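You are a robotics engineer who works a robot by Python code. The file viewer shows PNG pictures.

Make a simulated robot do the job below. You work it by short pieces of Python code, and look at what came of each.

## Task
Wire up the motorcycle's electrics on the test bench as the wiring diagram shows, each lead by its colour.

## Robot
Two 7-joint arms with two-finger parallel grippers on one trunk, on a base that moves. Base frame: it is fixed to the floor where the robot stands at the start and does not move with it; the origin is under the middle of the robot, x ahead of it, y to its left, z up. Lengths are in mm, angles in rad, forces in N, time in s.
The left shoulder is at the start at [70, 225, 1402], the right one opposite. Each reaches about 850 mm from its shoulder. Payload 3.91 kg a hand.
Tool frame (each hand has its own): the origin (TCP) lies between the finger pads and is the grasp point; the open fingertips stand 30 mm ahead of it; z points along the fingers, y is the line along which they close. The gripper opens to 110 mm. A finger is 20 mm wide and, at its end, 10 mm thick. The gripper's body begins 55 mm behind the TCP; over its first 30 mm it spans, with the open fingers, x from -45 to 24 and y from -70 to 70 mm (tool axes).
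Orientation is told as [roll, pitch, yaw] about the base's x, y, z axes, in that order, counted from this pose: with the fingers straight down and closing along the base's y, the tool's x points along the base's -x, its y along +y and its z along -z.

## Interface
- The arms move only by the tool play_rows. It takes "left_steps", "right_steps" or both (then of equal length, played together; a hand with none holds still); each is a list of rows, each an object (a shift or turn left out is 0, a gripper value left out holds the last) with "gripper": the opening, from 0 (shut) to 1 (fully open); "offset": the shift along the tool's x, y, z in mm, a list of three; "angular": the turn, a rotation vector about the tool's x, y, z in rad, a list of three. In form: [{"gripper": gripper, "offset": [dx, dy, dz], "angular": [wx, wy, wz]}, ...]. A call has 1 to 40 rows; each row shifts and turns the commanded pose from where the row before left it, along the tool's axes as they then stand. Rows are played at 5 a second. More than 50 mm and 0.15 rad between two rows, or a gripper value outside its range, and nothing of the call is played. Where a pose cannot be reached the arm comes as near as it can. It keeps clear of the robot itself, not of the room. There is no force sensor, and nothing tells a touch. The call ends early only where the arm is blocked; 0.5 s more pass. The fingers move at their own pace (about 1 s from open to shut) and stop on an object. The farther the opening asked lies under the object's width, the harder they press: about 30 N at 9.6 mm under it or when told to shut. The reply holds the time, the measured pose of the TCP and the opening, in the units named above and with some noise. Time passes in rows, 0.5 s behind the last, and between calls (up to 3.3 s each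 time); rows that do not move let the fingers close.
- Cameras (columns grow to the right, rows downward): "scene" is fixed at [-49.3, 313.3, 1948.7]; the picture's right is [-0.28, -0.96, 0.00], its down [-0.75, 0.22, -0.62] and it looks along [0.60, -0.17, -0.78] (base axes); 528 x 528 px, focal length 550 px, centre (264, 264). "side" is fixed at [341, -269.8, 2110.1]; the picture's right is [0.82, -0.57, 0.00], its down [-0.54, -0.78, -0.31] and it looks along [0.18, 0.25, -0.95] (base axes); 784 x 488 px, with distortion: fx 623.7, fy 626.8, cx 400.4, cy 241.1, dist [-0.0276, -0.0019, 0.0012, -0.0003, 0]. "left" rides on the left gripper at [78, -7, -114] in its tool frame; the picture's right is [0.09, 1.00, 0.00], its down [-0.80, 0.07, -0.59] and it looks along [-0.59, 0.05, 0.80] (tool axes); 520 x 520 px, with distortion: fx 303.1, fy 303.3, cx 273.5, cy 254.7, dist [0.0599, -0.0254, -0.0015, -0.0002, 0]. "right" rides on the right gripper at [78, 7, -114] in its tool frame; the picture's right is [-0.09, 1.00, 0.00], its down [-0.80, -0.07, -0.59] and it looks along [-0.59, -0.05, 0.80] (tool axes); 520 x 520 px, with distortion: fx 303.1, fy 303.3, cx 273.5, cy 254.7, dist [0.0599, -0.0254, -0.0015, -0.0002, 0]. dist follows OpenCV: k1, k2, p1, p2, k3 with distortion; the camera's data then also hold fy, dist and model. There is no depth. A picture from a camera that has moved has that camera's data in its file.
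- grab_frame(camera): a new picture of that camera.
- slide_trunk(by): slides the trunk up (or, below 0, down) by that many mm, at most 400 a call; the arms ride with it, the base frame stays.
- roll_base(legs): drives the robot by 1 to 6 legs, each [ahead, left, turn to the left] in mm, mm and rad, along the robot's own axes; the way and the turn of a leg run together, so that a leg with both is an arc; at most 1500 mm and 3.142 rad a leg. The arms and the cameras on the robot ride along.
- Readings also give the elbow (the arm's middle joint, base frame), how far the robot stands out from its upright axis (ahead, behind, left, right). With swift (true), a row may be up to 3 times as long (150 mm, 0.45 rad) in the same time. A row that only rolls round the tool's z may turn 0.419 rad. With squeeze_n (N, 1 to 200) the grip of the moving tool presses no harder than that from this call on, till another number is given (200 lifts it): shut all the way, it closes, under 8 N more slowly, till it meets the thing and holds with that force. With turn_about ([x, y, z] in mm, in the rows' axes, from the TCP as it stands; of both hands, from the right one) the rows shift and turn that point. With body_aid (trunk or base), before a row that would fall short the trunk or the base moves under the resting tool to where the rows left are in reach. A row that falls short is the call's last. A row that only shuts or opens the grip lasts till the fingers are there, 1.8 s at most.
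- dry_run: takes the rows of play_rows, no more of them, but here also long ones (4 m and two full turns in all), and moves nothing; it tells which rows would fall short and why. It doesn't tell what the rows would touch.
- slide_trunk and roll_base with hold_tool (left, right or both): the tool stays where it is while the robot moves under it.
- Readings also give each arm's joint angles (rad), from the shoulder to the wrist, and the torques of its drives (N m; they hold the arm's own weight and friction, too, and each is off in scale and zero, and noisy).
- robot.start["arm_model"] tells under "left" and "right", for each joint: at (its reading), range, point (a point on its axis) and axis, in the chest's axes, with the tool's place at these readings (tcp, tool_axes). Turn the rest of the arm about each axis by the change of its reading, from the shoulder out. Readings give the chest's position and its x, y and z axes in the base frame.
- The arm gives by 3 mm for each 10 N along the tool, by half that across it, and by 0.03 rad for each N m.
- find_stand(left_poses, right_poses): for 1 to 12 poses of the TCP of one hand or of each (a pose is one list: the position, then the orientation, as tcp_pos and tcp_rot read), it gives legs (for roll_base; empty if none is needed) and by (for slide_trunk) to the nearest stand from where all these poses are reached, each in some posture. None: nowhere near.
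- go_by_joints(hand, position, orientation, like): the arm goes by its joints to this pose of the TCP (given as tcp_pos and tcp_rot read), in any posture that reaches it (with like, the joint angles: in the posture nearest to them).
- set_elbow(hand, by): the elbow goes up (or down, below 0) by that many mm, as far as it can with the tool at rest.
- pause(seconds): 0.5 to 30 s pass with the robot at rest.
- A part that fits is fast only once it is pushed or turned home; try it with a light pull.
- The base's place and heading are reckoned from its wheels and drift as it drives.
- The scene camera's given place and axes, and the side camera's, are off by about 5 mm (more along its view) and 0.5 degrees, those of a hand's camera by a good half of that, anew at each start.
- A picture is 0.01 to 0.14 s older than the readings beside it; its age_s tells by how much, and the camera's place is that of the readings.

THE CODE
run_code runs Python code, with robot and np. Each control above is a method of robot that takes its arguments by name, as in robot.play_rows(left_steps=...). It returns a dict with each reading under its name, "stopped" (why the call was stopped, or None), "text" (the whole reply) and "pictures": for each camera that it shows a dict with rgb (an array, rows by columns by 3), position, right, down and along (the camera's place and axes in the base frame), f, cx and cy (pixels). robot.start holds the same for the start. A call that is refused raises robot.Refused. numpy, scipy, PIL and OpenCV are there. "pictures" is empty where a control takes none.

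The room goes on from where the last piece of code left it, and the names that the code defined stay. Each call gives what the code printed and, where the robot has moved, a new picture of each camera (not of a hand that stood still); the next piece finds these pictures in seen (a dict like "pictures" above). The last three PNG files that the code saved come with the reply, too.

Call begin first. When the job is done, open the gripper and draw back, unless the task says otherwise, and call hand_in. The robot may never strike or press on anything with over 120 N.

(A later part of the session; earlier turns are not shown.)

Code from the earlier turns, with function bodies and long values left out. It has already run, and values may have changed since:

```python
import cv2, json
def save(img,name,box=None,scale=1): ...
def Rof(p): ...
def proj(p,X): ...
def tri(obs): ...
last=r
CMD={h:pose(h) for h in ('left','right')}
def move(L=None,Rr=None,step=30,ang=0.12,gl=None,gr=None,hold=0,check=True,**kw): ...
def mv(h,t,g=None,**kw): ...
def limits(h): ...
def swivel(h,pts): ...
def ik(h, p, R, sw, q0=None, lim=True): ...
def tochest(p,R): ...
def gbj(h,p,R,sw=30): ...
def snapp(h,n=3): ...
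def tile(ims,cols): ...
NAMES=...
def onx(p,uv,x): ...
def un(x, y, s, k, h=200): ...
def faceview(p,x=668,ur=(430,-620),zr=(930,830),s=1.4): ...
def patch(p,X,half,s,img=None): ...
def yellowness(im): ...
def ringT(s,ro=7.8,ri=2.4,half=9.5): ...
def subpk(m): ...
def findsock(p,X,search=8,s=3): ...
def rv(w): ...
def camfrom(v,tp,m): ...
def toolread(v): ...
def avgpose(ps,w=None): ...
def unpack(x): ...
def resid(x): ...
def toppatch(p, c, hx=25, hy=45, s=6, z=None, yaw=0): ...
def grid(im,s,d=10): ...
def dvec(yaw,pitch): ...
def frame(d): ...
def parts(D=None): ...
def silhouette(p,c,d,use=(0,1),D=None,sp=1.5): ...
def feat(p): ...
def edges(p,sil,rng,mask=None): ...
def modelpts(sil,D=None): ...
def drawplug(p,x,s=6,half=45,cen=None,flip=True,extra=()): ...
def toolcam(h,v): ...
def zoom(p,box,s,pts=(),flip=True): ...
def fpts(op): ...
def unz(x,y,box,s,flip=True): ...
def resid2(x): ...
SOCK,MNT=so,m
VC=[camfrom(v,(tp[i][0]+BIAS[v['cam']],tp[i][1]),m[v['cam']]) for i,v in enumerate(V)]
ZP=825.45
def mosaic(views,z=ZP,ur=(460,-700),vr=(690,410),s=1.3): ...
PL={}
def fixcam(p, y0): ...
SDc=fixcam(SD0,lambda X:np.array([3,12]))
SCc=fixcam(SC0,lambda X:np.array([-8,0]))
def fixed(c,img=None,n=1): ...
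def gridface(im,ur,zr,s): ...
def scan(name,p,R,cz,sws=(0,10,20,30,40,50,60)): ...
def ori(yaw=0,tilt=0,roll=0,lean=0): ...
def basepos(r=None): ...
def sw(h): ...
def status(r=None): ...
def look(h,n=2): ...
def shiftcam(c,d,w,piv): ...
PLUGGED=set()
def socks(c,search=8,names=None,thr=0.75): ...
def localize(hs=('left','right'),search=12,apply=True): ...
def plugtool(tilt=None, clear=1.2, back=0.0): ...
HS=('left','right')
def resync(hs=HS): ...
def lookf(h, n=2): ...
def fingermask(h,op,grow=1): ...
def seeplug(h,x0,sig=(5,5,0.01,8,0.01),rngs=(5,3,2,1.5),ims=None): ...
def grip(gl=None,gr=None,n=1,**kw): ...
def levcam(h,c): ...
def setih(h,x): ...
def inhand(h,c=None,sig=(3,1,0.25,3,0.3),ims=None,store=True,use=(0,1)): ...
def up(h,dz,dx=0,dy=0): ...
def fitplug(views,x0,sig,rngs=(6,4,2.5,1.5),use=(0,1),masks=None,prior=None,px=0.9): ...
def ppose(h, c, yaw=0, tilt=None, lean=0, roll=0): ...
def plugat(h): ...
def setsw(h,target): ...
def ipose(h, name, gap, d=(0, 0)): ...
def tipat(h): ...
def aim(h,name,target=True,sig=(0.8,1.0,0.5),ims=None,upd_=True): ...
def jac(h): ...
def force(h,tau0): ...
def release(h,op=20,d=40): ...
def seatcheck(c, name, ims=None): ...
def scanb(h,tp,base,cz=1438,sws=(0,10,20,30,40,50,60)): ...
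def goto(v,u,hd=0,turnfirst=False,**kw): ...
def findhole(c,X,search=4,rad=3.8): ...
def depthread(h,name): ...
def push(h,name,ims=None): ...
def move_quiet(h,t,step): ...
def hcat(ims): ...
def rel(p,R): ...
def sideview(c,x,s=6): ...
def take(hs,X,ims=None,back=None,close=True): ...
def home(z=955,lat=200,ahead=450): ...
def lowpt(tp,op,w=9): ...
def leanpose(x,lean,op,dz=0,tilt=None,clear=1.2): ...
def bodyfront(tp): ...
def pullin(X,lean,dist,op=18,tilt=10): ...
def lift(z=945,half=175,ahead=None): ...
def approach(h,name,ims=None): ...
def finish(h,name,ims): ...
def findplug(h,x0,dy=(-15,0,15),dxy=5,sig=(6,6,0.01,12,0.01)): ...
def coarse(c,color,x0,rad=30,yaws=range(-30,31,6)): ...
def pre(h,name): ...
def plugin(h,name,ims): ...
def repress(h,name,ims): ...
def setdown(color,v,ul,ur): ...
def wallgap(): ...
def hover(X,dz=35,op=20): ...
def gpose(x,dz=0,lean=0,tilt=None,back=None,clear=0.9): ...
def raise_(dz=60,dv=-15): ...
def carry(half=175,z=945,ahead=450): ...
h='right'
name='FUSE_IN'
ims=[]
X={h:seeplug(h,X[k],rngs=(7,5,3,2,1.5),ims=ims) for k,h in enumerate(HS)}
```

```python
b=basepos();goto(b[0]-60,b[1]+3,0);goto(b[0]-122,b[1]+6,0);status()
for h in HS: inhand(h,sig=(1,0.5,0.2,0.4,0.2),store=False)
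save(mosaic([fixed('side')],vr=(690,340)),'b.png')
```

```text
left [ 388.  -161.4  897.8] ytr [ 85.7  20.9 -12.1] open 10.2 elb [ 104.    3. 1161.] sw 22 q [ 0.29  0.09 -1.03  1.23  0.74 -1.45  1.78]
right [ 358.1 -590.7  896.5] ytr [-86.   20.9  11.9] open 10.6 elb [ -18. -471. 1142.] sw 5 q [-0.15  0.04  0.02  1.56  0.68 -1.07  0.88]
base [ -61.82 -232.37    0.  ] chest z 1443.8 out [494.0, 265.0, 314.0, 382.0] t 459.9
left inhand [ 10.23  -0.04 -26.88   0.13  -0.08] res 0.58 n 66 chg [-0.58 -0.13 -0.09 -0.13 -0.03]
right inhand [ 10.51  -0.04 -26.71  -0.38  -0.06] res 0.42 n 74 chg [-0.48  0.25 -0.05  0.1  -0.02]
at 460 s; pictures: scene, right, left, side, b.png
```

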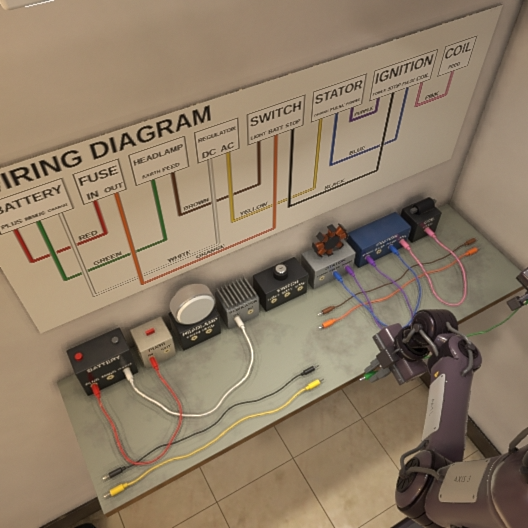

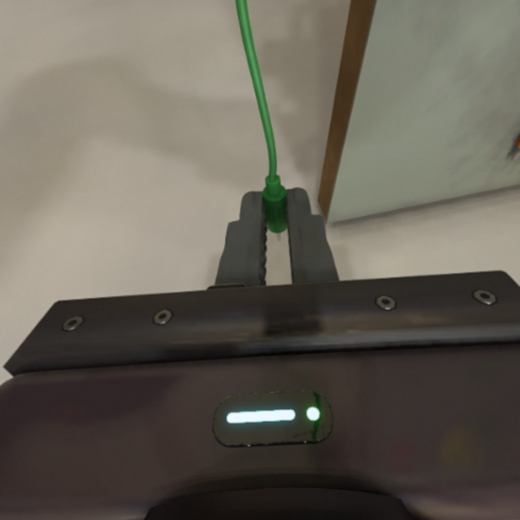

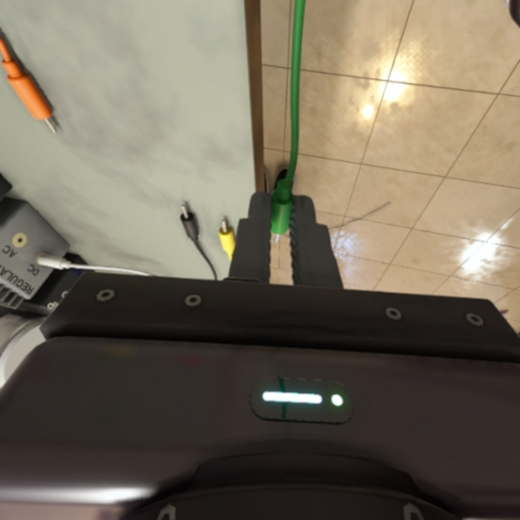

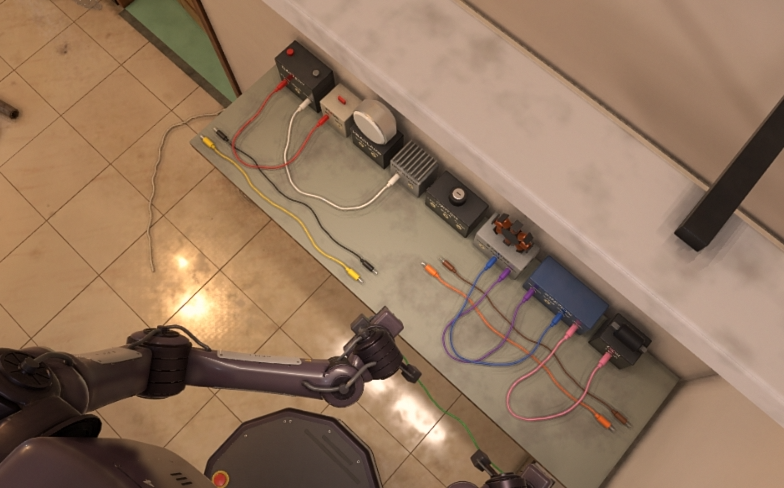

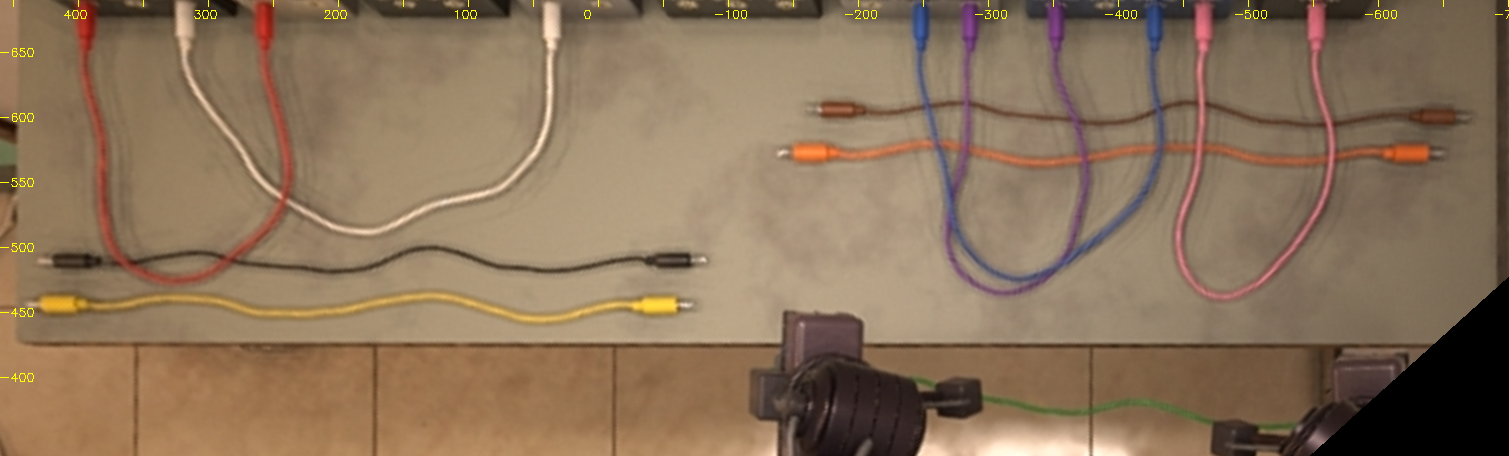

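```python
carry();status()
a_=np.linspace(0,2*np.pi,60,endpoint=False)
def lampscore(x,cams):
    tot=0
    for p in cams:
        g=cv2.GaussianBlur(p['rgb'].astype(np.float32).mean(2),(0,0),0.6)
        def ring(r):
            uv=proj(p,np.c_[np.full(60,x[0]),x[1]+r*np.cos(a_),x[2]+r*np.sin(a_)]).astype(np.float32)
            return cv2.remap(g,uv[None,:,0],uv[None,:,1],cv2.INTER_LINEAR)[0]
        tot+=np.mean(ring(x[3]-2.5)-ring(x[3]+2.5))
    return -tot
from scipy.optimize import minimize
best=min((minimize(lampscore,[x0_,118.5,944,r_],args=([SCc,SDc],),method='Nelder-Mead',options=dict(initial_simplex=np.array([x0_,118.5,944,r_])+np.r_[np.zeros((1,4)),np.eye(4)*2])) for x0_ in (680,685,690,695) for r_ in (38,43)),key=lambda s:s.fun)
print(best.x,best.fun);x=best.x
ring=np.c_[np.full(60,x[0]),x[1]+x[3]*np.cos(a_),x[2]+x[3]*np.sin(a_)]
save(hcat([zoom(SCc,(160,270,230,340),7,ring,False),zoom(SDc,(340,90,410,160),7,ring,False),zoom(VC[14],(250,230,390,300),5,ring)]),'a.png')
```

```text
left [377.6 -61.1 967.5] ytr [14.9 24.8  0.1] open 10.6 elb [   3.  120. 1173.] sw 29 q [-0.08  0.47 -0.55  1.87 -0.03 -1.27  0.96]
right [ 375.8 -402.5  970.4] ytr [-14.7  25.    0.4] open 10.6 elb [ -29. -527. 1152.] sw 13 q [-0.18  0.26 -0.48  1.87  0.52 -1.23  0.28]
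base [ -61.53 -232.45    0.  ] chest z 1442.9 out [465.0, 265.0, 430.0, 361.0] t 464.7
[688.82 118.26 942.74  45.45] -100.73571014404297
at 465 s; pictures: scene, right, left, side, a.png
```

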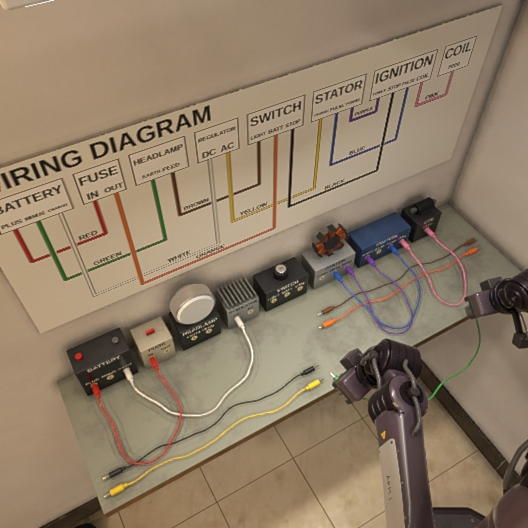

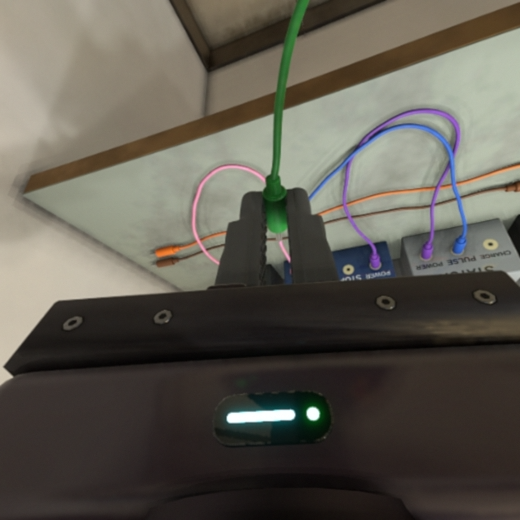

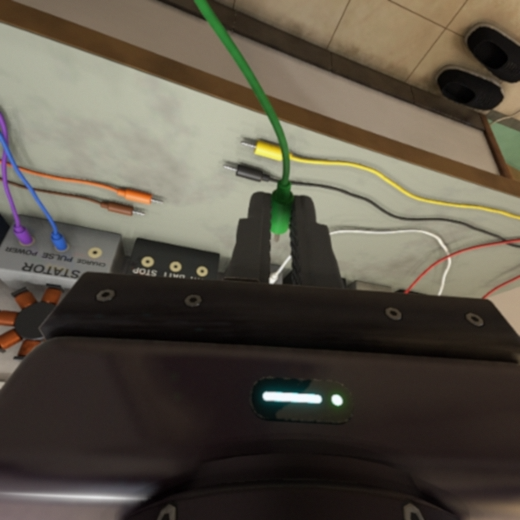

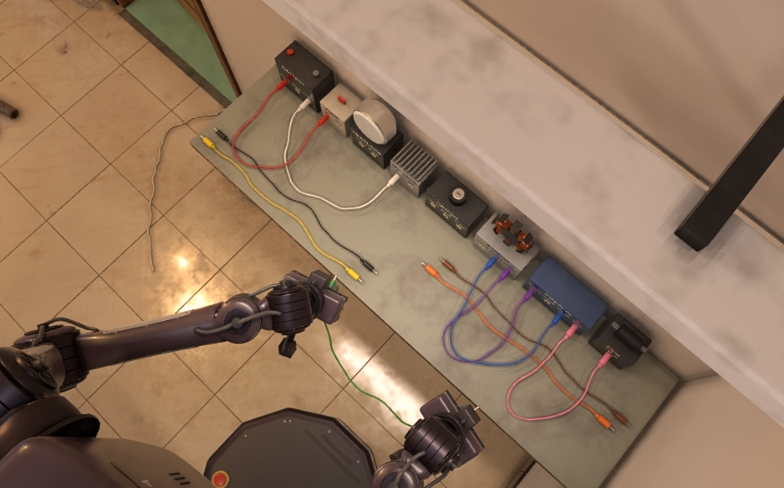

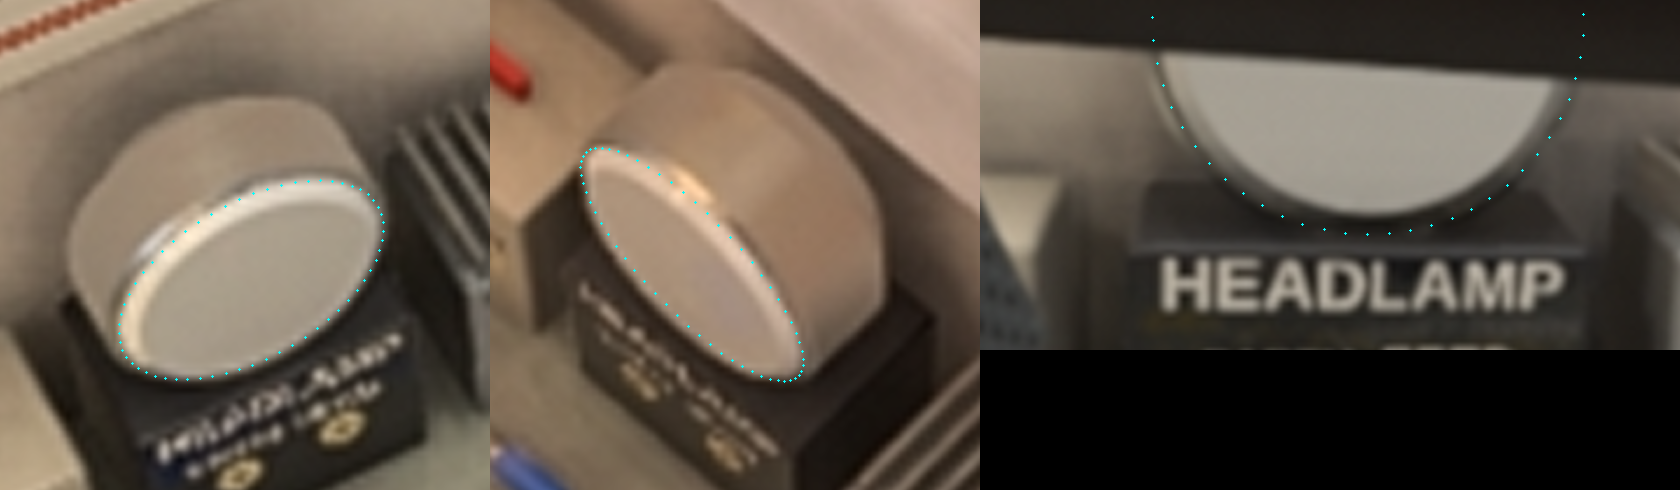

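```python
goto(122,222,0);localize(search=16);status()
move(L=pre('left','BAT_MINUS'),Rr=[ppose('right',[585,35,950],-10,tilt=24),ppose('right',[590,30,945],-5,tilt=23)],step=15,hold=2);status()
ims=[];plugin('left','BAT_MINUS',ims);save(hcat(ims),'a.png')
```

```text
loc [-1.45 -6.66 -2.53] n [1, 6] hand z [-0.09  0.3 ] max res 0.7
left [562.2 390.1 969.4] ytr [14.8 24.9  0.1] open 10.6 elb [ 189.  574. 1174.] sw 30 q [-0.08  0.48 -0.55  1.87 -0.03 -1.27  0.96]
right [559.2  49.7 971.2] ytr [-15.   24.9   0.3] open 10.6 elb [ 156.  -74. 1154.] sw 14 q [-0.17  0.26 -0.49  1.87  0.52 -1.24  0.29]
base [120.59 221.02  -0.  ] chest z 1442.7 out [465.0, 265.0, 428.0, 365.0] t 467.8
left [622.5 339.6 881.7] ytr [-0.3 20.1  0.3] open 10.6 elb [ 254.  511. 1153.] sw 24 q [ 0.15  0.25 -0.57  1.37 -0.19 -1.05  0.77]
right [576.9  34.3 971.8] ytr [-4.9 23.   0. ] open 10.6 elb [ 149.  -34. 1147.] sw 6 q [-0.21  0.12 -0.24  1.85  0.22 -1.23  0.13]
base [120.74 221.19  -0.  ] chest z 1443.5 out [522.0, 265.0, 364.0, 314.0] t 470.4
left inhand [ 10.47   0.14 -26.85   0.11  -0.07] res 0.38 n 66 chg [-0.34  0.05 -0.06  0.11 -0.01]
left BAT_MINUS corr [ 0.49  1.14 -0.03] read [ 1.64  1.19 -0.04] n 1 hole 0.74 maxres 0.8 tip-sock [-19.85   1.19  -0.11]
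left BAT_MINUS corr [ 1.04 -1.11  0.06] read [-0.14  0.69 -0.23] n 2 hole 0.99 maxres 1.3 tip-sock [-8.96 -1.08  0.06]
left BAT_MINUS corr [-0.32  0.01 -0.14] read [-0.61  1.29  0.18] n 2 hole 0.9 maxres 0.6 tip-sock [-7.32 -0.24 -0.14]
left BAT_MINUS corr [-0.17  0.32 -0.42] read [-0.26  2.02 -1.25] n 1 hole None maxres 1.4 tip-sock [-3.09  0.3  -0.31]
 gap -0.5 depth -0.9 side [-0.2  2. ] F [ 4.1 -1.4 -1.4] slip -0.2
 gap -6.0 depth 4.9 side [0.9 2. ] F [ 4.  -1.1 -2.9] slip -0.3
 gap -13.0 depth 9.3 side [0.1 1.9] F [10.9 -1.9 -7.4] slip -0.8
 gap -19.0 depth 11.0 side [0.5 1.2] F [ 20.   -3.2 -11. ] slip -0.8
 gap -21.0 depth 11.3 side [-0.2  1.7] F [ 27.3  -4.3 -15.2] slip -0.8
 gap -23.0 depth 11.2 side [0.3 0.9] F [ 25.8  -4.1 -11.9] slip -0.8
 gap -25.0 depth 11.4 side [0.2 1.2] F [ 32.7  -4.2 -14.6] slip -0.8
 gap -27.0 depth 11.2 side [0.1 0.6] F [ 32.5  -4.3 -11.9] slip -0.7
 gap -14.3 depth 11.2 side [0.8 1.5] F [ 8.8 -2.  -4.8] slip -0.7
Traceback (most recent call last):
  File "code76", line 4, in <module>
    ims=[];plugin('left','BAT_MINUS',ims);save(hcat(ims),'a.png')
           ~~~~~~^^^^^^^^^^^^^^^^^^^^^^^^
  File "code64", line 9, in plugin
    finish(h,name,ims)
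    ~~~~~~^^^^^^^^^^^^
  File "code54", line 4, in finish
    if not ok: save(hcat(ims),'a.png');raise Stop()
                                       ^^^^^^^^^^^^
Stop
at 482 s; pictures: scene, right, left, side, a.png
```

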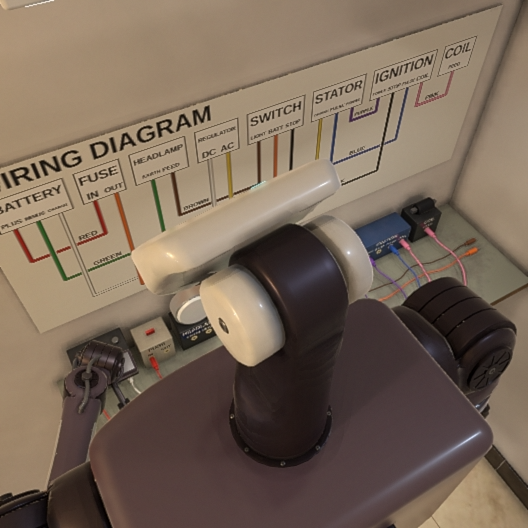

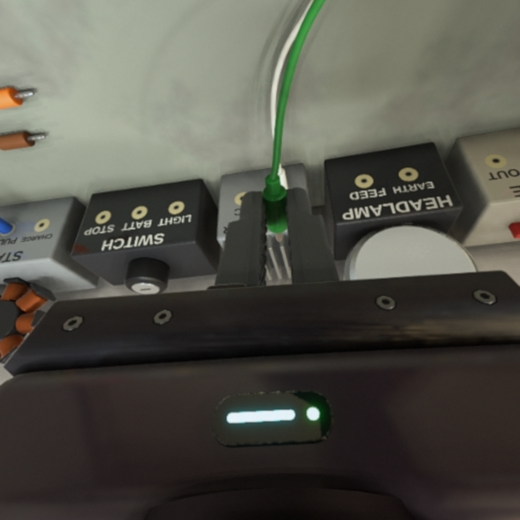

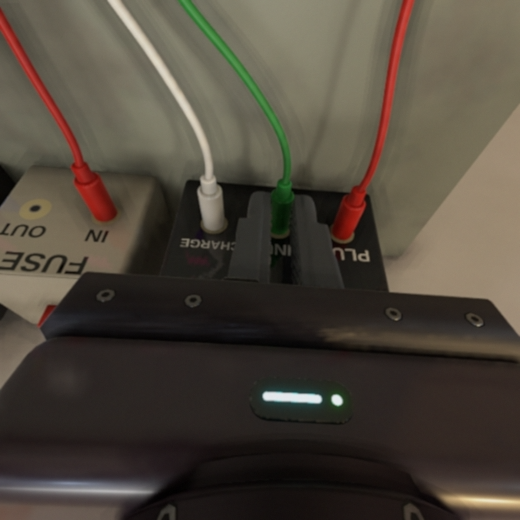

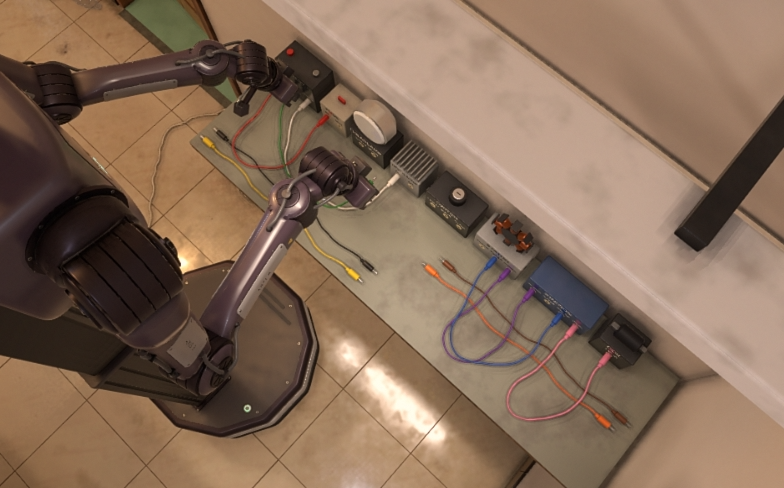

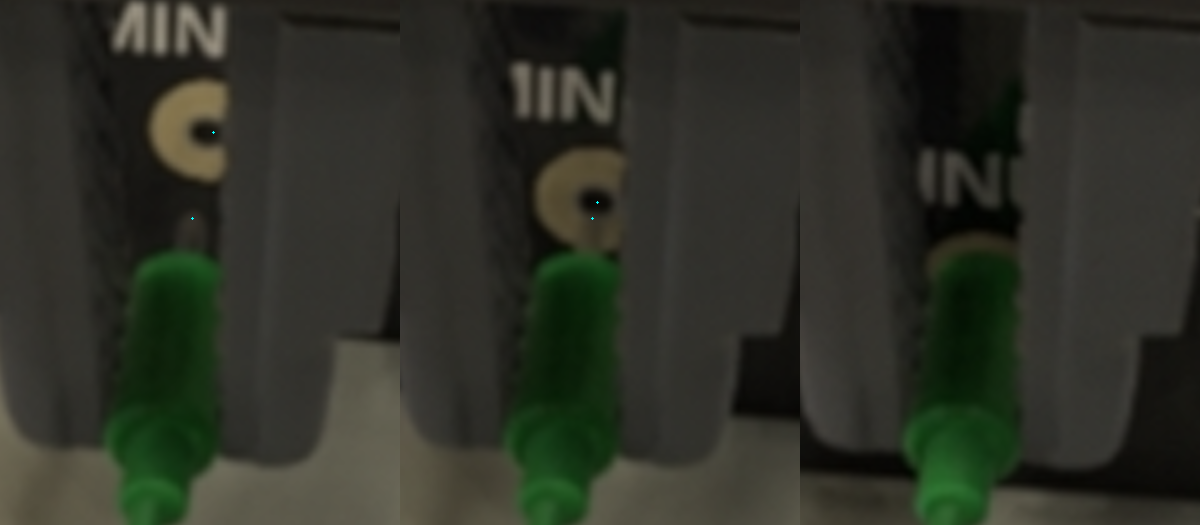

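```python
release('left',18,50);PLUGGED.add('BAT_MINUS')
c=look('left',3);ims=[]
for n in ('BAT_PLUS','BAT_MINUS','BAT_CHARGE'): seatcheck(c,n,ims)
save(hcat(ims),'a.png')
move(L=[([600,360,950],ori(0,22)),([590,430,935],ori(-50,22))],step=20,hold=2);status()
c=look('left',4);save(zoom(c,(60,100,400,290),4.5),'b.png')
```

```text
open 18.3 10.6
BAT_PLUS body gap 0.65 dy 0.79 [-0.34 -0.02] res 0.39 63 1
BAT_MINUS body gap 0.88 dy 0.50 [-0.05 -0.03] res 0.40 62 1
BAT_CHARGE body gap 0.46 dy 0.18 [-0.4  -0.01] res 0.48 63 1
left [590.  432.3 936.2] ytr [-49.9  22.   -0.5] open 18.3 elb [ 233.  559. 1170.] sw 33 q [ 0.07  0.39 -0.09  1.5  -1.13 -0.83  0.38]
right [577.4  34.9 972.2] ytr [-5.  23.1 -0.1] open 10.6 elb [ 149.  -32. 1148.] sw 6 q [-0.2   0.12 -0.23  1.85  0.22 -1.23  0.13]
base [120.74 221.19  -0.  ] chest z 1444.6 out [512.0, 265.0, 402.0, 314.0] t 487.0
at 487 s; pictures: scene, left, side, a.png, b.png
```

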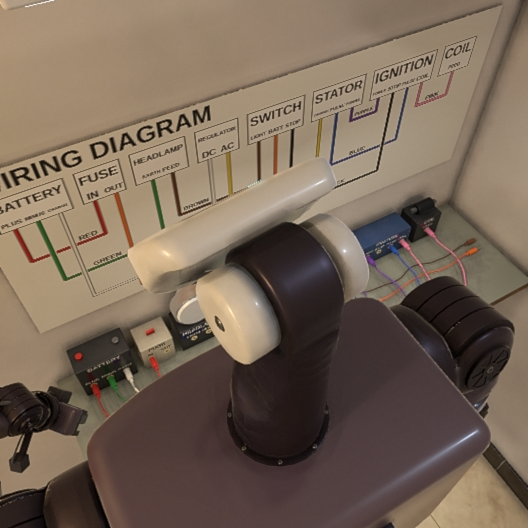

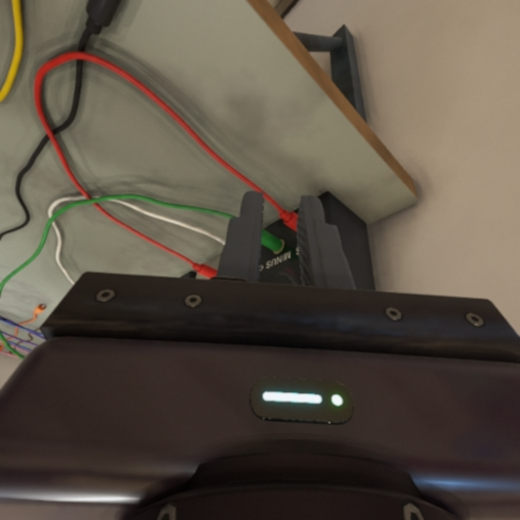

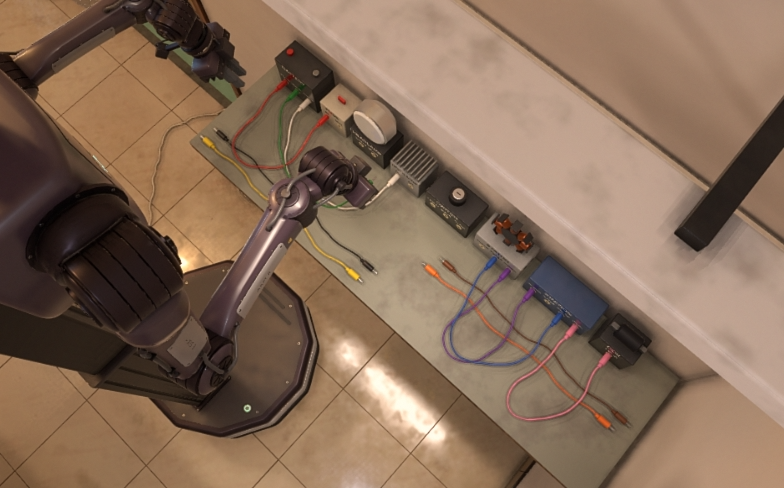

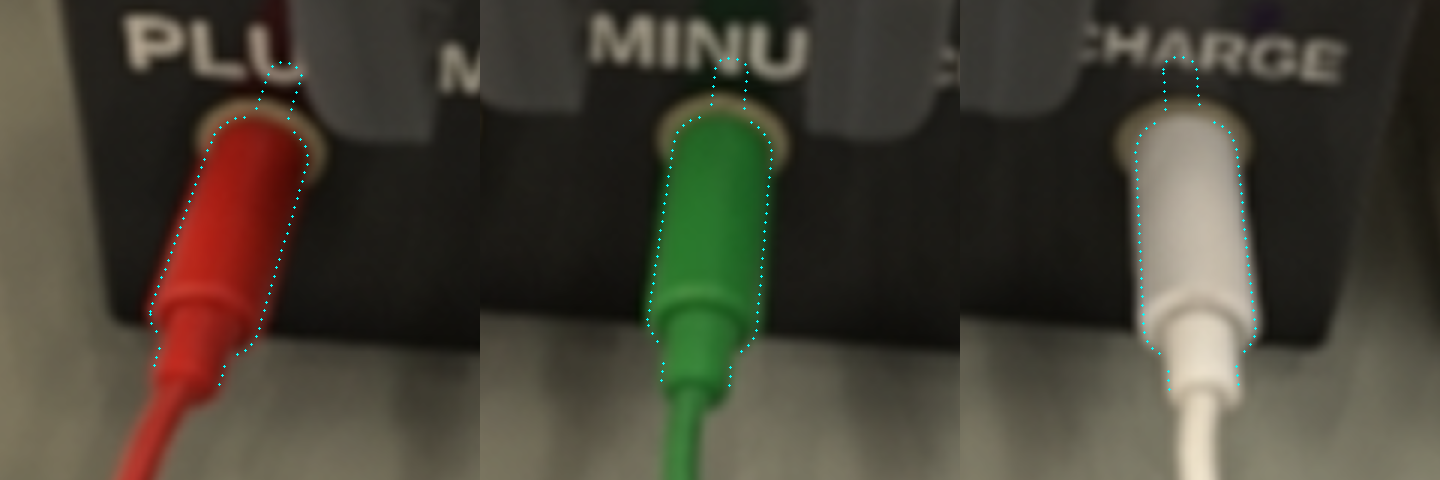

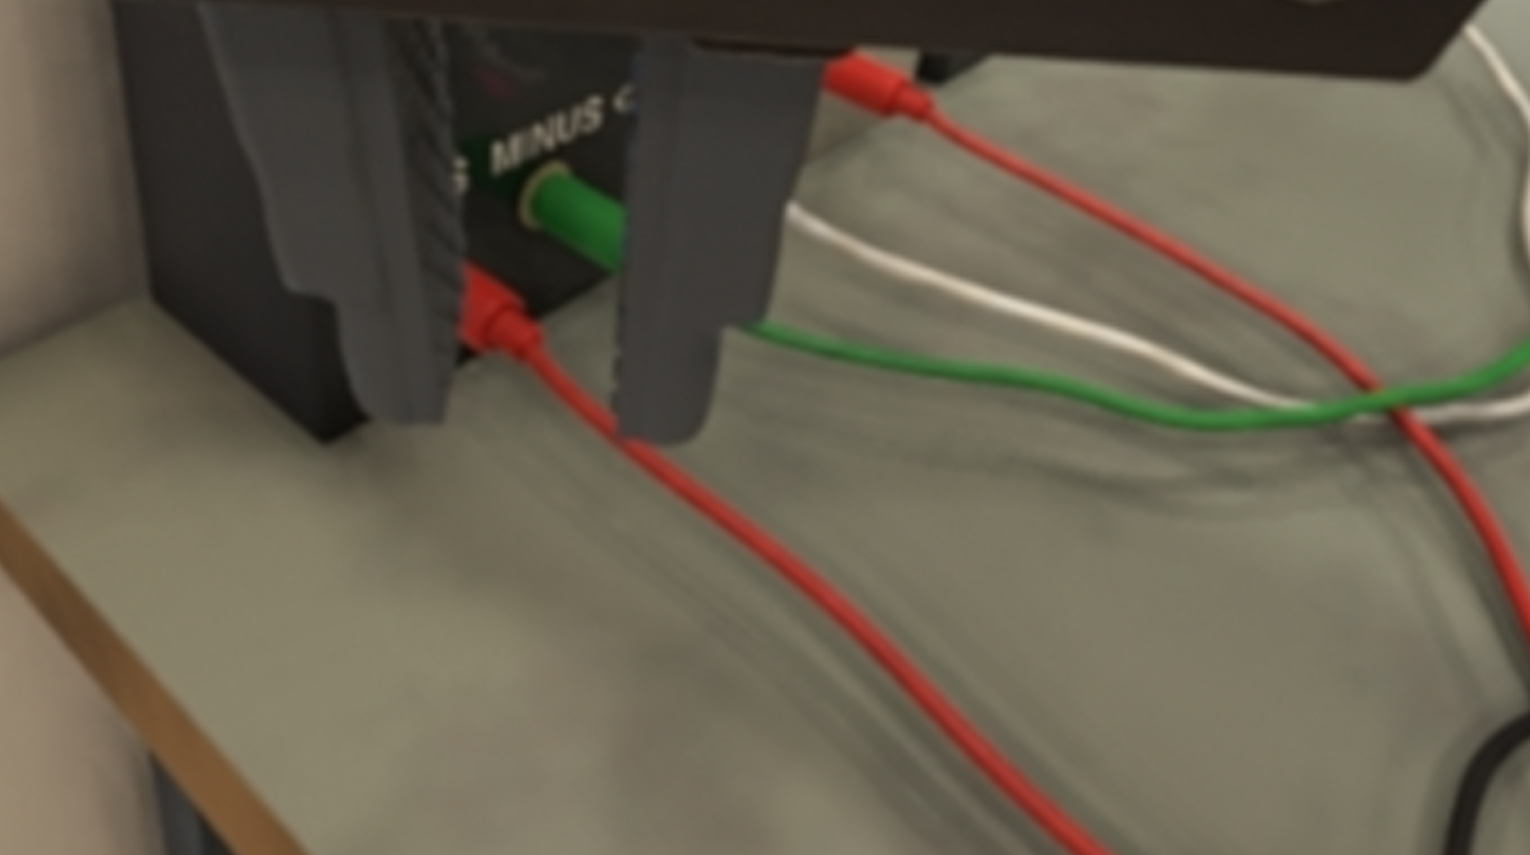

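```python
M110={h:fingermask(h,110,3) for h in HS}
def visible(p,X,mask,hw=13,hh=6):
    P_=np.array([X+[0,a,b] for a in np.linspace(-hw,hw,9) for b in np.linspace(-hh,hh,4)])
    cc=(P_-p['position'])@Rof(p).T
    if cc[:,2].min()<30 or (np.hypot(cc[:,0],cc[:,1])>1.1*cc[:,2]).any(): return False
    uv=proj(p,P_)
    if uv.min()<4 or uv.max()>515: return False
    edge=(290+(uv[:,0]-260)*(0.052 if p['cam']=='left' else -0.066))-(8 if p['cam']=='left' else 6)
    if (uv[:,1]>edge).any(): return False
    return not mask[uv[:,1].round().astype(int),uv[:,0].round().astype(int)].any()
def rect(p,X,hw,hh,s=3):
    A,Bz=np.meshgrid(np.arange(-hw*s,hw*s+1)/s,np.arange(-hh*s,hh*s+1)/s)
    uv=proj(p,np.c_[np.full(A.size,X[0]),X[1]-A.ravel(),X[2]-Bz.ravel()]).astype(np.float32).reshape(A.shape+(2,))
    g=cv2.remap(p['rgb'],uv[...,0],uv[...,1],cv2.INTER_CUBIC).astype(np.float32).mean(2)
    return cv2.GaussianBlur(g,(0,0),1.0)
def findlab(p,X,T,search=4,s=3):
    m=cv2.matchTemplate(rect(p,X,11+search,5+search),T,cv2.TM_CCOEFF_NORMED);k=subpk(m)
    if k is None: return None
    return proj(p,X+[0,-(k[0]/s-search),-(k[1]/s-search)]),k[2]
LAB={}
for n in NAMES:
    X_=SOCK[n]+[0,0,15]
    vs=[p for p in VC if visible(p,X_,M110[p['cam']])]
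    vs.sort(key=lambda p:np.linalg.norm(p['position']-X_)*(1+abs(p['position'][1]-X_[1])/150))
    if len(vs)<2: print(n,'few');continue
    for it in range(2):
        T=rect(vs[0],X_,11,5);ob=[(vs[0],proj(vs[0],X_))]
        for p in vs[1:]:
            d=findlab(p,X_,T)
            if d is not None and d[1]>0.8: ob.append((p,d[0]))
        if len(ob)>1: X_,res=tri(ob)
    LAB[n]=(X_,rect(vs[0],X_,11,5));print(n,len(ob),X_-SOCK[n],np.abs(res).max())
save(tile([np.dstack([cv2.resize(t,None,fx=2,fy=2)]*3) for _,t in LAB.values()],10),'a.png')
```

```text
BAT_PLUS few
BAT_MINUS 4 [ 0.14 -0.05 14.82] 0.1
BAT_CHARGE 5 [ 0.14 -0.01 14.89] 0.1
FUSE_IN 7 [ 0.19 -0.   14.88] 0.2
FUSE_OUT 4 [ 0.38 -0.03 14.78] 0.1
HL_EARTH 5 [ 0.18 -0.18 14.87] 0.1
HL_FEED 5 [ 0.05 -0.18 14.91] 0.1
REG_DC 5 [ 0.19 -0.   14.92] 0.1
REG_AC few
SW_LIGHT 3 [ 0.11  0.02 14.81] 0.1
SW_BATT 2 [-0.48  0.14 15.28] 0.0
SW_STOP 4 [ 0.19 -0.01 14.78] 0.1
ST_CHARGE 7 [ 0.21 -0.08 14.86] 0.1
ST_PULSE 6 [ 0.11 -0.03 14.84] 0.1
ST_POWER 4 [ 0.35 -0.06 14.71] 0.1
IG_POWER 4 [ 0.32  0.   14.89] 0.0
IG_STOP 6 [ 0.15 -0.   14.81] 0.1
IG_PULSE 4 [ 0.23  0.08 14.78] 0.1
IG_COIL 3 [ 0.04 -0.02 15.01] 0.0
COIL_FEED few
at 487 s; pictures: a.png
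```

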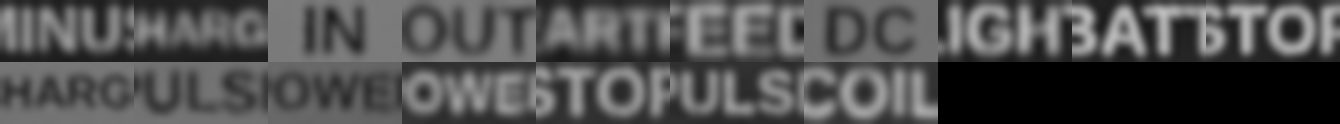

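```python
for n in NAMES:
    if n in LAB and n!='SW_BATT': continue
    X_=SOCK[n]+[0.2,0,14.85]
    vs=[p for p in VC if visible(p,X_,fingermask(p['cam'],110,1),11,5)]
    vs.sort(key=lambda p:np.linalg.norm(p['position']-X_)*(1+abs(p['position'][1]-X_[1])/150))
    if vs: LAB[n]=(X_,rect(vs[0],X_,11,5))
    print(n,len(vs))
for n in LAB: SOCK['L_'+n]=LAB[n][0]
_socks=socks
def socks(c,search=8,names=None,thr=0.75):
    o=_socks(c,search,names,thr)
    if c['cam'] in CMD:
        M=fingermask(c['cam'],last[c['cam']+'_opening'],2)
        for n,(X_,T) in LAB.items():
            if not visible(c,X_,M,12,5.5): continue
            d=findlab(c,X_,T,int(min(search,12)))
            if d is not None and d[1]>0.88: o.append(('L_'+n,d[0]))
    return o
move(L=([545,470,965],ori(0,26)),step=25,hold=1)
localize(search=6);localize(search=4)
c=look('left',3)
for n in ('BAT_PLUS','BAT_MINUS','BAT_CHARGE'): seatcheck(c,n)
h='right';name='HL_EARTH'
mv(h,[ppose(h,[595,135,950],0,tilt=24),ppose(h,[618,137,890],0,tilt=21),ipose(h,name,20)],step=18,hold=2);status()
ims=[];plugin(h,name,ims);save(hcat(ims),'a.png')
```

```text
BAT_PLUS 1
REG_AC 2
SW_BATT 2
COIL_FEED 1
loc [-0.05 -0.84 -1.11] n [4, 12] hand z [-1.   -0.72] max res 1.7
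loc [-0.01  0.    0.02] n [4, 12] hand z [-0.98 -0.72] max res 1.7
BAT_PLUS body gap 1.14 dy 0.35 [-0.61 -0.01] res 0.35 37 4
BAT_MINUS body gap 1.60 dy 0.23 [-0.21 -0.01] res 0.38 40 4
BAT_CHARGE body gap -0.88 dy 0.35 [1.04 0.01] res 0.78 42 4
left [545.3 471.2 965.6] ytr [-0.3 25.7 -0.4] open 18.3 elb [ 119.  555. 1175.] sw 26 q [-0.34  0.36 -0.04  1.93 -0.47 -1.04  0.71]
right [620.9 138.6 881.6] ytr [ 0.2 20.2  0.1] open 10.6 elb [ 231.    4. 1147.] sw 2 q [ 0.07  0.   -0.45  1.32  0.24 -1.05  0.22]
base [120.65 220.83  -0.01] chest z 1443.8 out [521.0, 265.0, 397.0, 286.0] t 493.6
right inhand [ 10.84  -0.06 -26.68  -0.04  -0.03] res 0.45 n 73 chg [-0.15  0.22 -0.02 -0.04  0.01]
right HL_EARTH corr [ 0.91  0.86 -1.2 ] read [ 0.05  0.05 -0.77] n 3 hole 0.99 maxres 1.7 tip-sock [-19.18   1.18  -1.13]
right HL_EARTH corr [0.42 0.77 0.5 ] read [-0.15  0.6   0.64] n 5 hole 0.99 maxres 1.5 tip-sock [-9.6   0.72  0.48]
right HL_EARTH corr [-0.44  0.03 -0.58] read [-0.67 -1.44 -1.25] n 5 hole 0.99 maxres 1.5 tip-sock [-7.5   0.   -0.68]
right HL_EARTH corr [ 0.57 -0.03  0.57] read [ 0.1  -0.33  0.42] n 4 hole None maxres 1.9 tip-sock [-2.4   0.03  0.61]
 gap -0.5 depth 0.2 side [-0.7  0.2] F [ 1.7  0.1 -0.6] slip -0.1
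 gap -6.0 depth 3.9 side [-0.7  0.3] F [ 5.9 -0.3 -2.1] slip -0.3
 gap -13.0 depth 9.3 side [-0.3 -0.8] F [ 9.3 -0.3 -2.4] slip -0.2
 gap -19.0 depth 13.3 side [-0.6 -0.8] F [12.   0.7 -3.5] slip -1.0
 gap -21.0 depth 12.9 side [-0.4 -1. ] F [17.2  1.  -5.6] slip -1.0
 gap -14.6 depth 13.5 side [ 0.1 -0.7] F [ 0.7 -0.   0.4] slip -1.0
open 18.3 19.4
HL_EARTH body gap 0.58 dy 0.05 [-0.31 -0.03] res 0.40 64 7
at 506 s; pictures: scene, right, left, side, a.png
```

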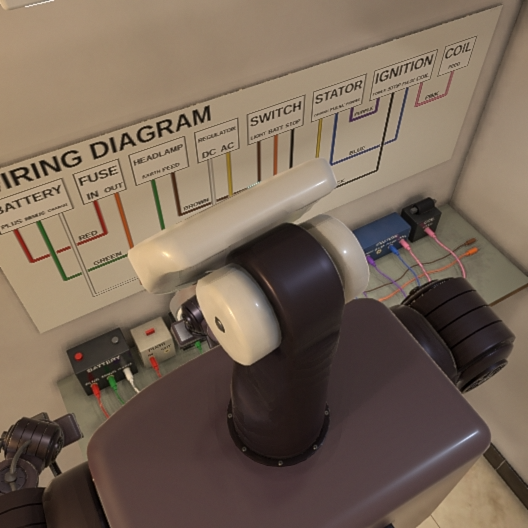

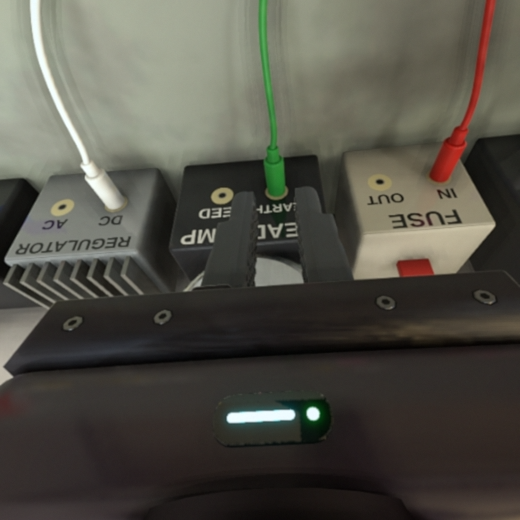

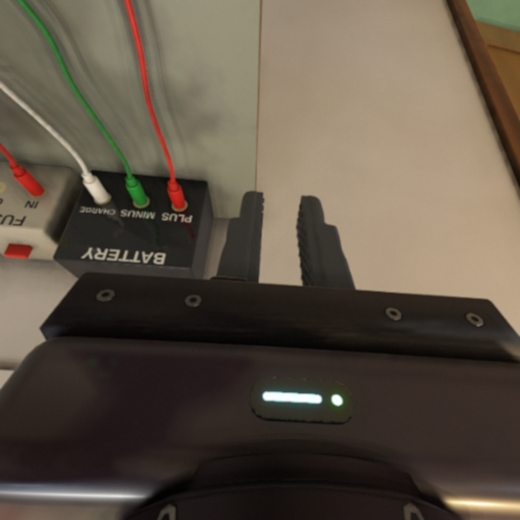

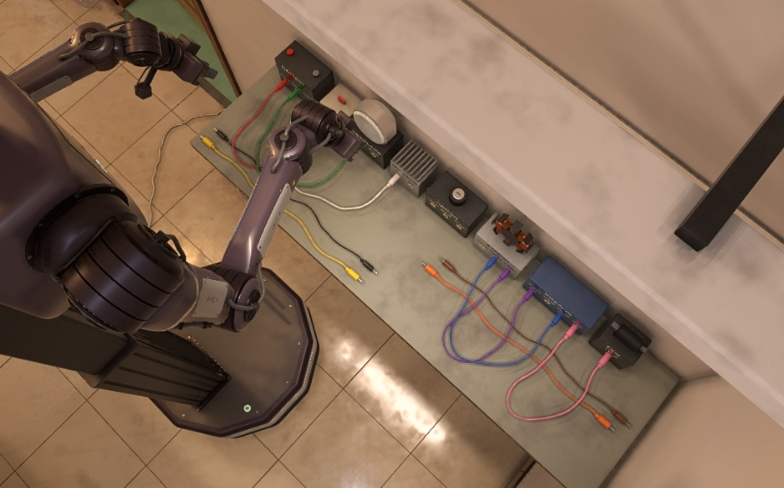

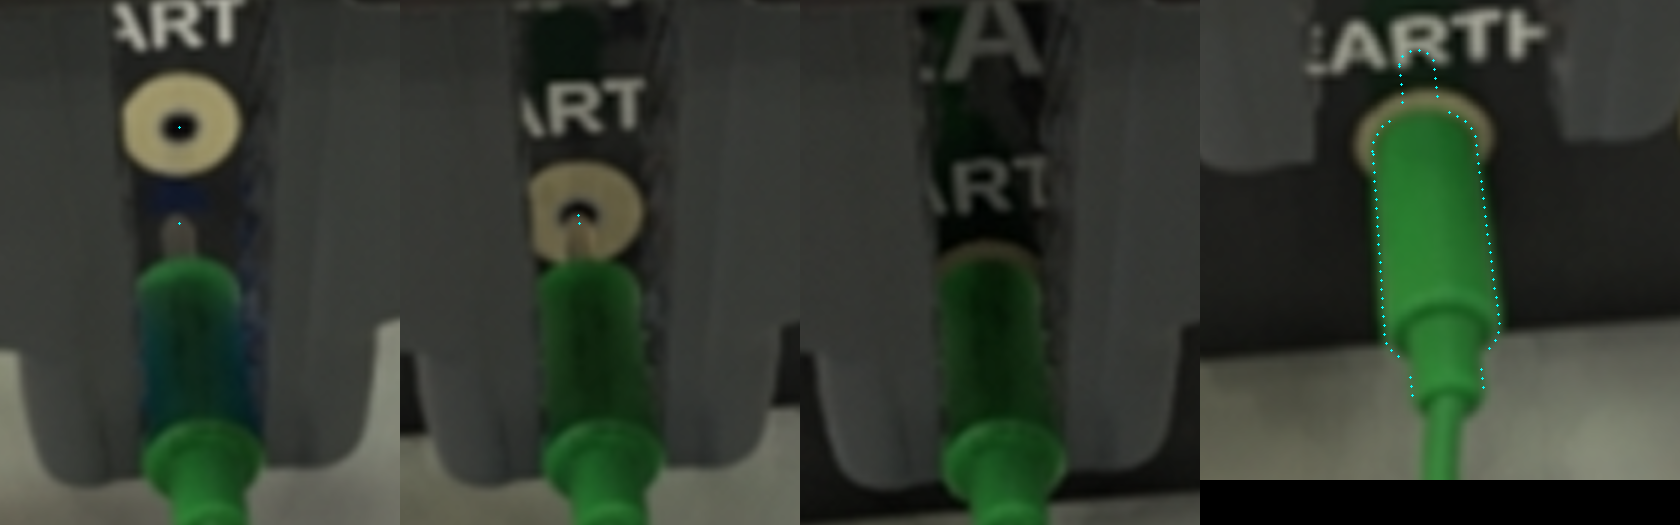

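```python
move(Rr=[([590,120,960],ori(0,23)),rel([450,-150,955],ori(-15,25))],step=25)
home();status()
if sw('right')>17: setsw('right',12)
goto(105,-240,0);localize(search=16);localize(search=5);wallgap()
save(mosaic([fixed('side')]),'b.png')
X=[PL['orange',0],PL['orange',1]]
hover(X,30,18);status()
ims=[];X={h:seeplug(h,X[k],rngs=(7,5,3,2,1.5),ims=ims) for k,h in enumerate(HS)}
take(HS,X,ims)
raise_(42,-30)
save(hcat(ims),'a.png');status()
```

```text
left [572.2 420.3 955.2] ytr [14.5 24.8 -0.2] open 18.3 elb [ 171.  557. 1166.] sw 26 q [-0.14  0.41 -0.41  1.83 -0.01 -1.2   0.81]
right [568.3  18.8 955.2] ytr [-15.5  24.9   0.2] open 19.4 elb [ 146.  -54. 1150.] sw 11 q [-0.22  0.2  -0.32  1.82  0.37 -1.17  0.28]
base [120.65 220.83  -0.01] chest z 1443.8 out [475.0, 265.0, 411.0, 341.0] t 509.2
loc [ 0.59  6.71 -6.88] n [10, 3] hand z [-0.8  -0.03] max res 1.3
loc [ 0.01  0.01 -0.04] n [10, 3] hand z [-0.8  -0.03] max res 1.3
wall gap 107
wall gap 111
wall gap 100
wall gap 60
left [ 569.6 -172.1  879.6] ytr [89.7 20.1 -8. ] open 18.3 elb [ 280.  -49. 1162.] sw 8 q [ 0.3  -0.08 -0.88  1.01  0.9  -1.37  1.57]
right [ 568.9 -608.5  882. ] ytr [-89.7  20.3   8. ] open 18.9 elb [ 220. -458. 1148.] sw -4 q [ 0.07 -0.02  0.1   1.31  0.8  -1.06  0.73]
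base [ 109.4  -235.13    0.01] chest z 1443.2 out [510.0, 265.0, 286.0, 395.0] t 517.9
left plug [ 573.19 -161.22  825.45   90.03   -0.  ] res 0.11 n 68 moved [-0.33  2.29  0.23]
right plug [ 572.6  -623.21  825.45  -90.35   -0.  ] res 0.20 n 71 moved [-0.38 -3.66 -0.35]
left plug [ 572.29 -161.67  825.45   89.82   -0.  ] res 0.09 n 68 moved [-0.89 -0.45 -0.21]
right plug [ 572.97 -622.68  825.45  -89.88   -0.  ] res 0.32 n 73 moved [0.38 0.54 0.47]
left plug [ 572.89 -161.9   825.45   90.03   -0.  ] res 0.25 n 68 moved [ 0.6  -0.23  0.21]
  corner above bench 0.8 IH [  9.37  -0.72 -26.44   0.22   0.01]
right plug [ 573.23 -622.86  825.45  -90.08   -0.  ] res 0.31 n 73 moved [ 0.25 -0.19 -0.2 ]
  corner above bench 1.0 IH [ 10.76   0.48 -26.65  -0.2    0.01]
open 10.2 10.2
left inhand [  9.69   0.13 -26.46   0.07  -0.  ] res 0.46 n 67 chg [ 0.32  0.13 -0.02  0.07 -0.01]
right inhand [ 11.07  -0.25 -26.72  -0.52  -0.  ] res 0.46 n 71 chg [ 0.31 -0.25 -0.07 -0.52 -0.01]
left [ 535.5 -174.4  894.1] ytr [ 86.1  20.6 -12. ] open 10.1 elb [ 270.    9. 1158.] sw 23 q [ 0.28  0.12 -1.11  1.28  0.76 -1.48  1.84]
right [ 536.7 -606.2  893.3] ytr [-86.3  20.9  12.1] open 10.2 elb [ 167. -445. 1146.] sw -3 q [-0.11 -0.06  0.15  1.53  0.7  -1.01  0.71]
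base [ 109.4  -235.13    0.01] chest z 1445.0 out [470.0, 265.0, 320.0, 395.0] t 525.3
at 525 s; pictures: scene, right, left, side, b.png, a.png
```

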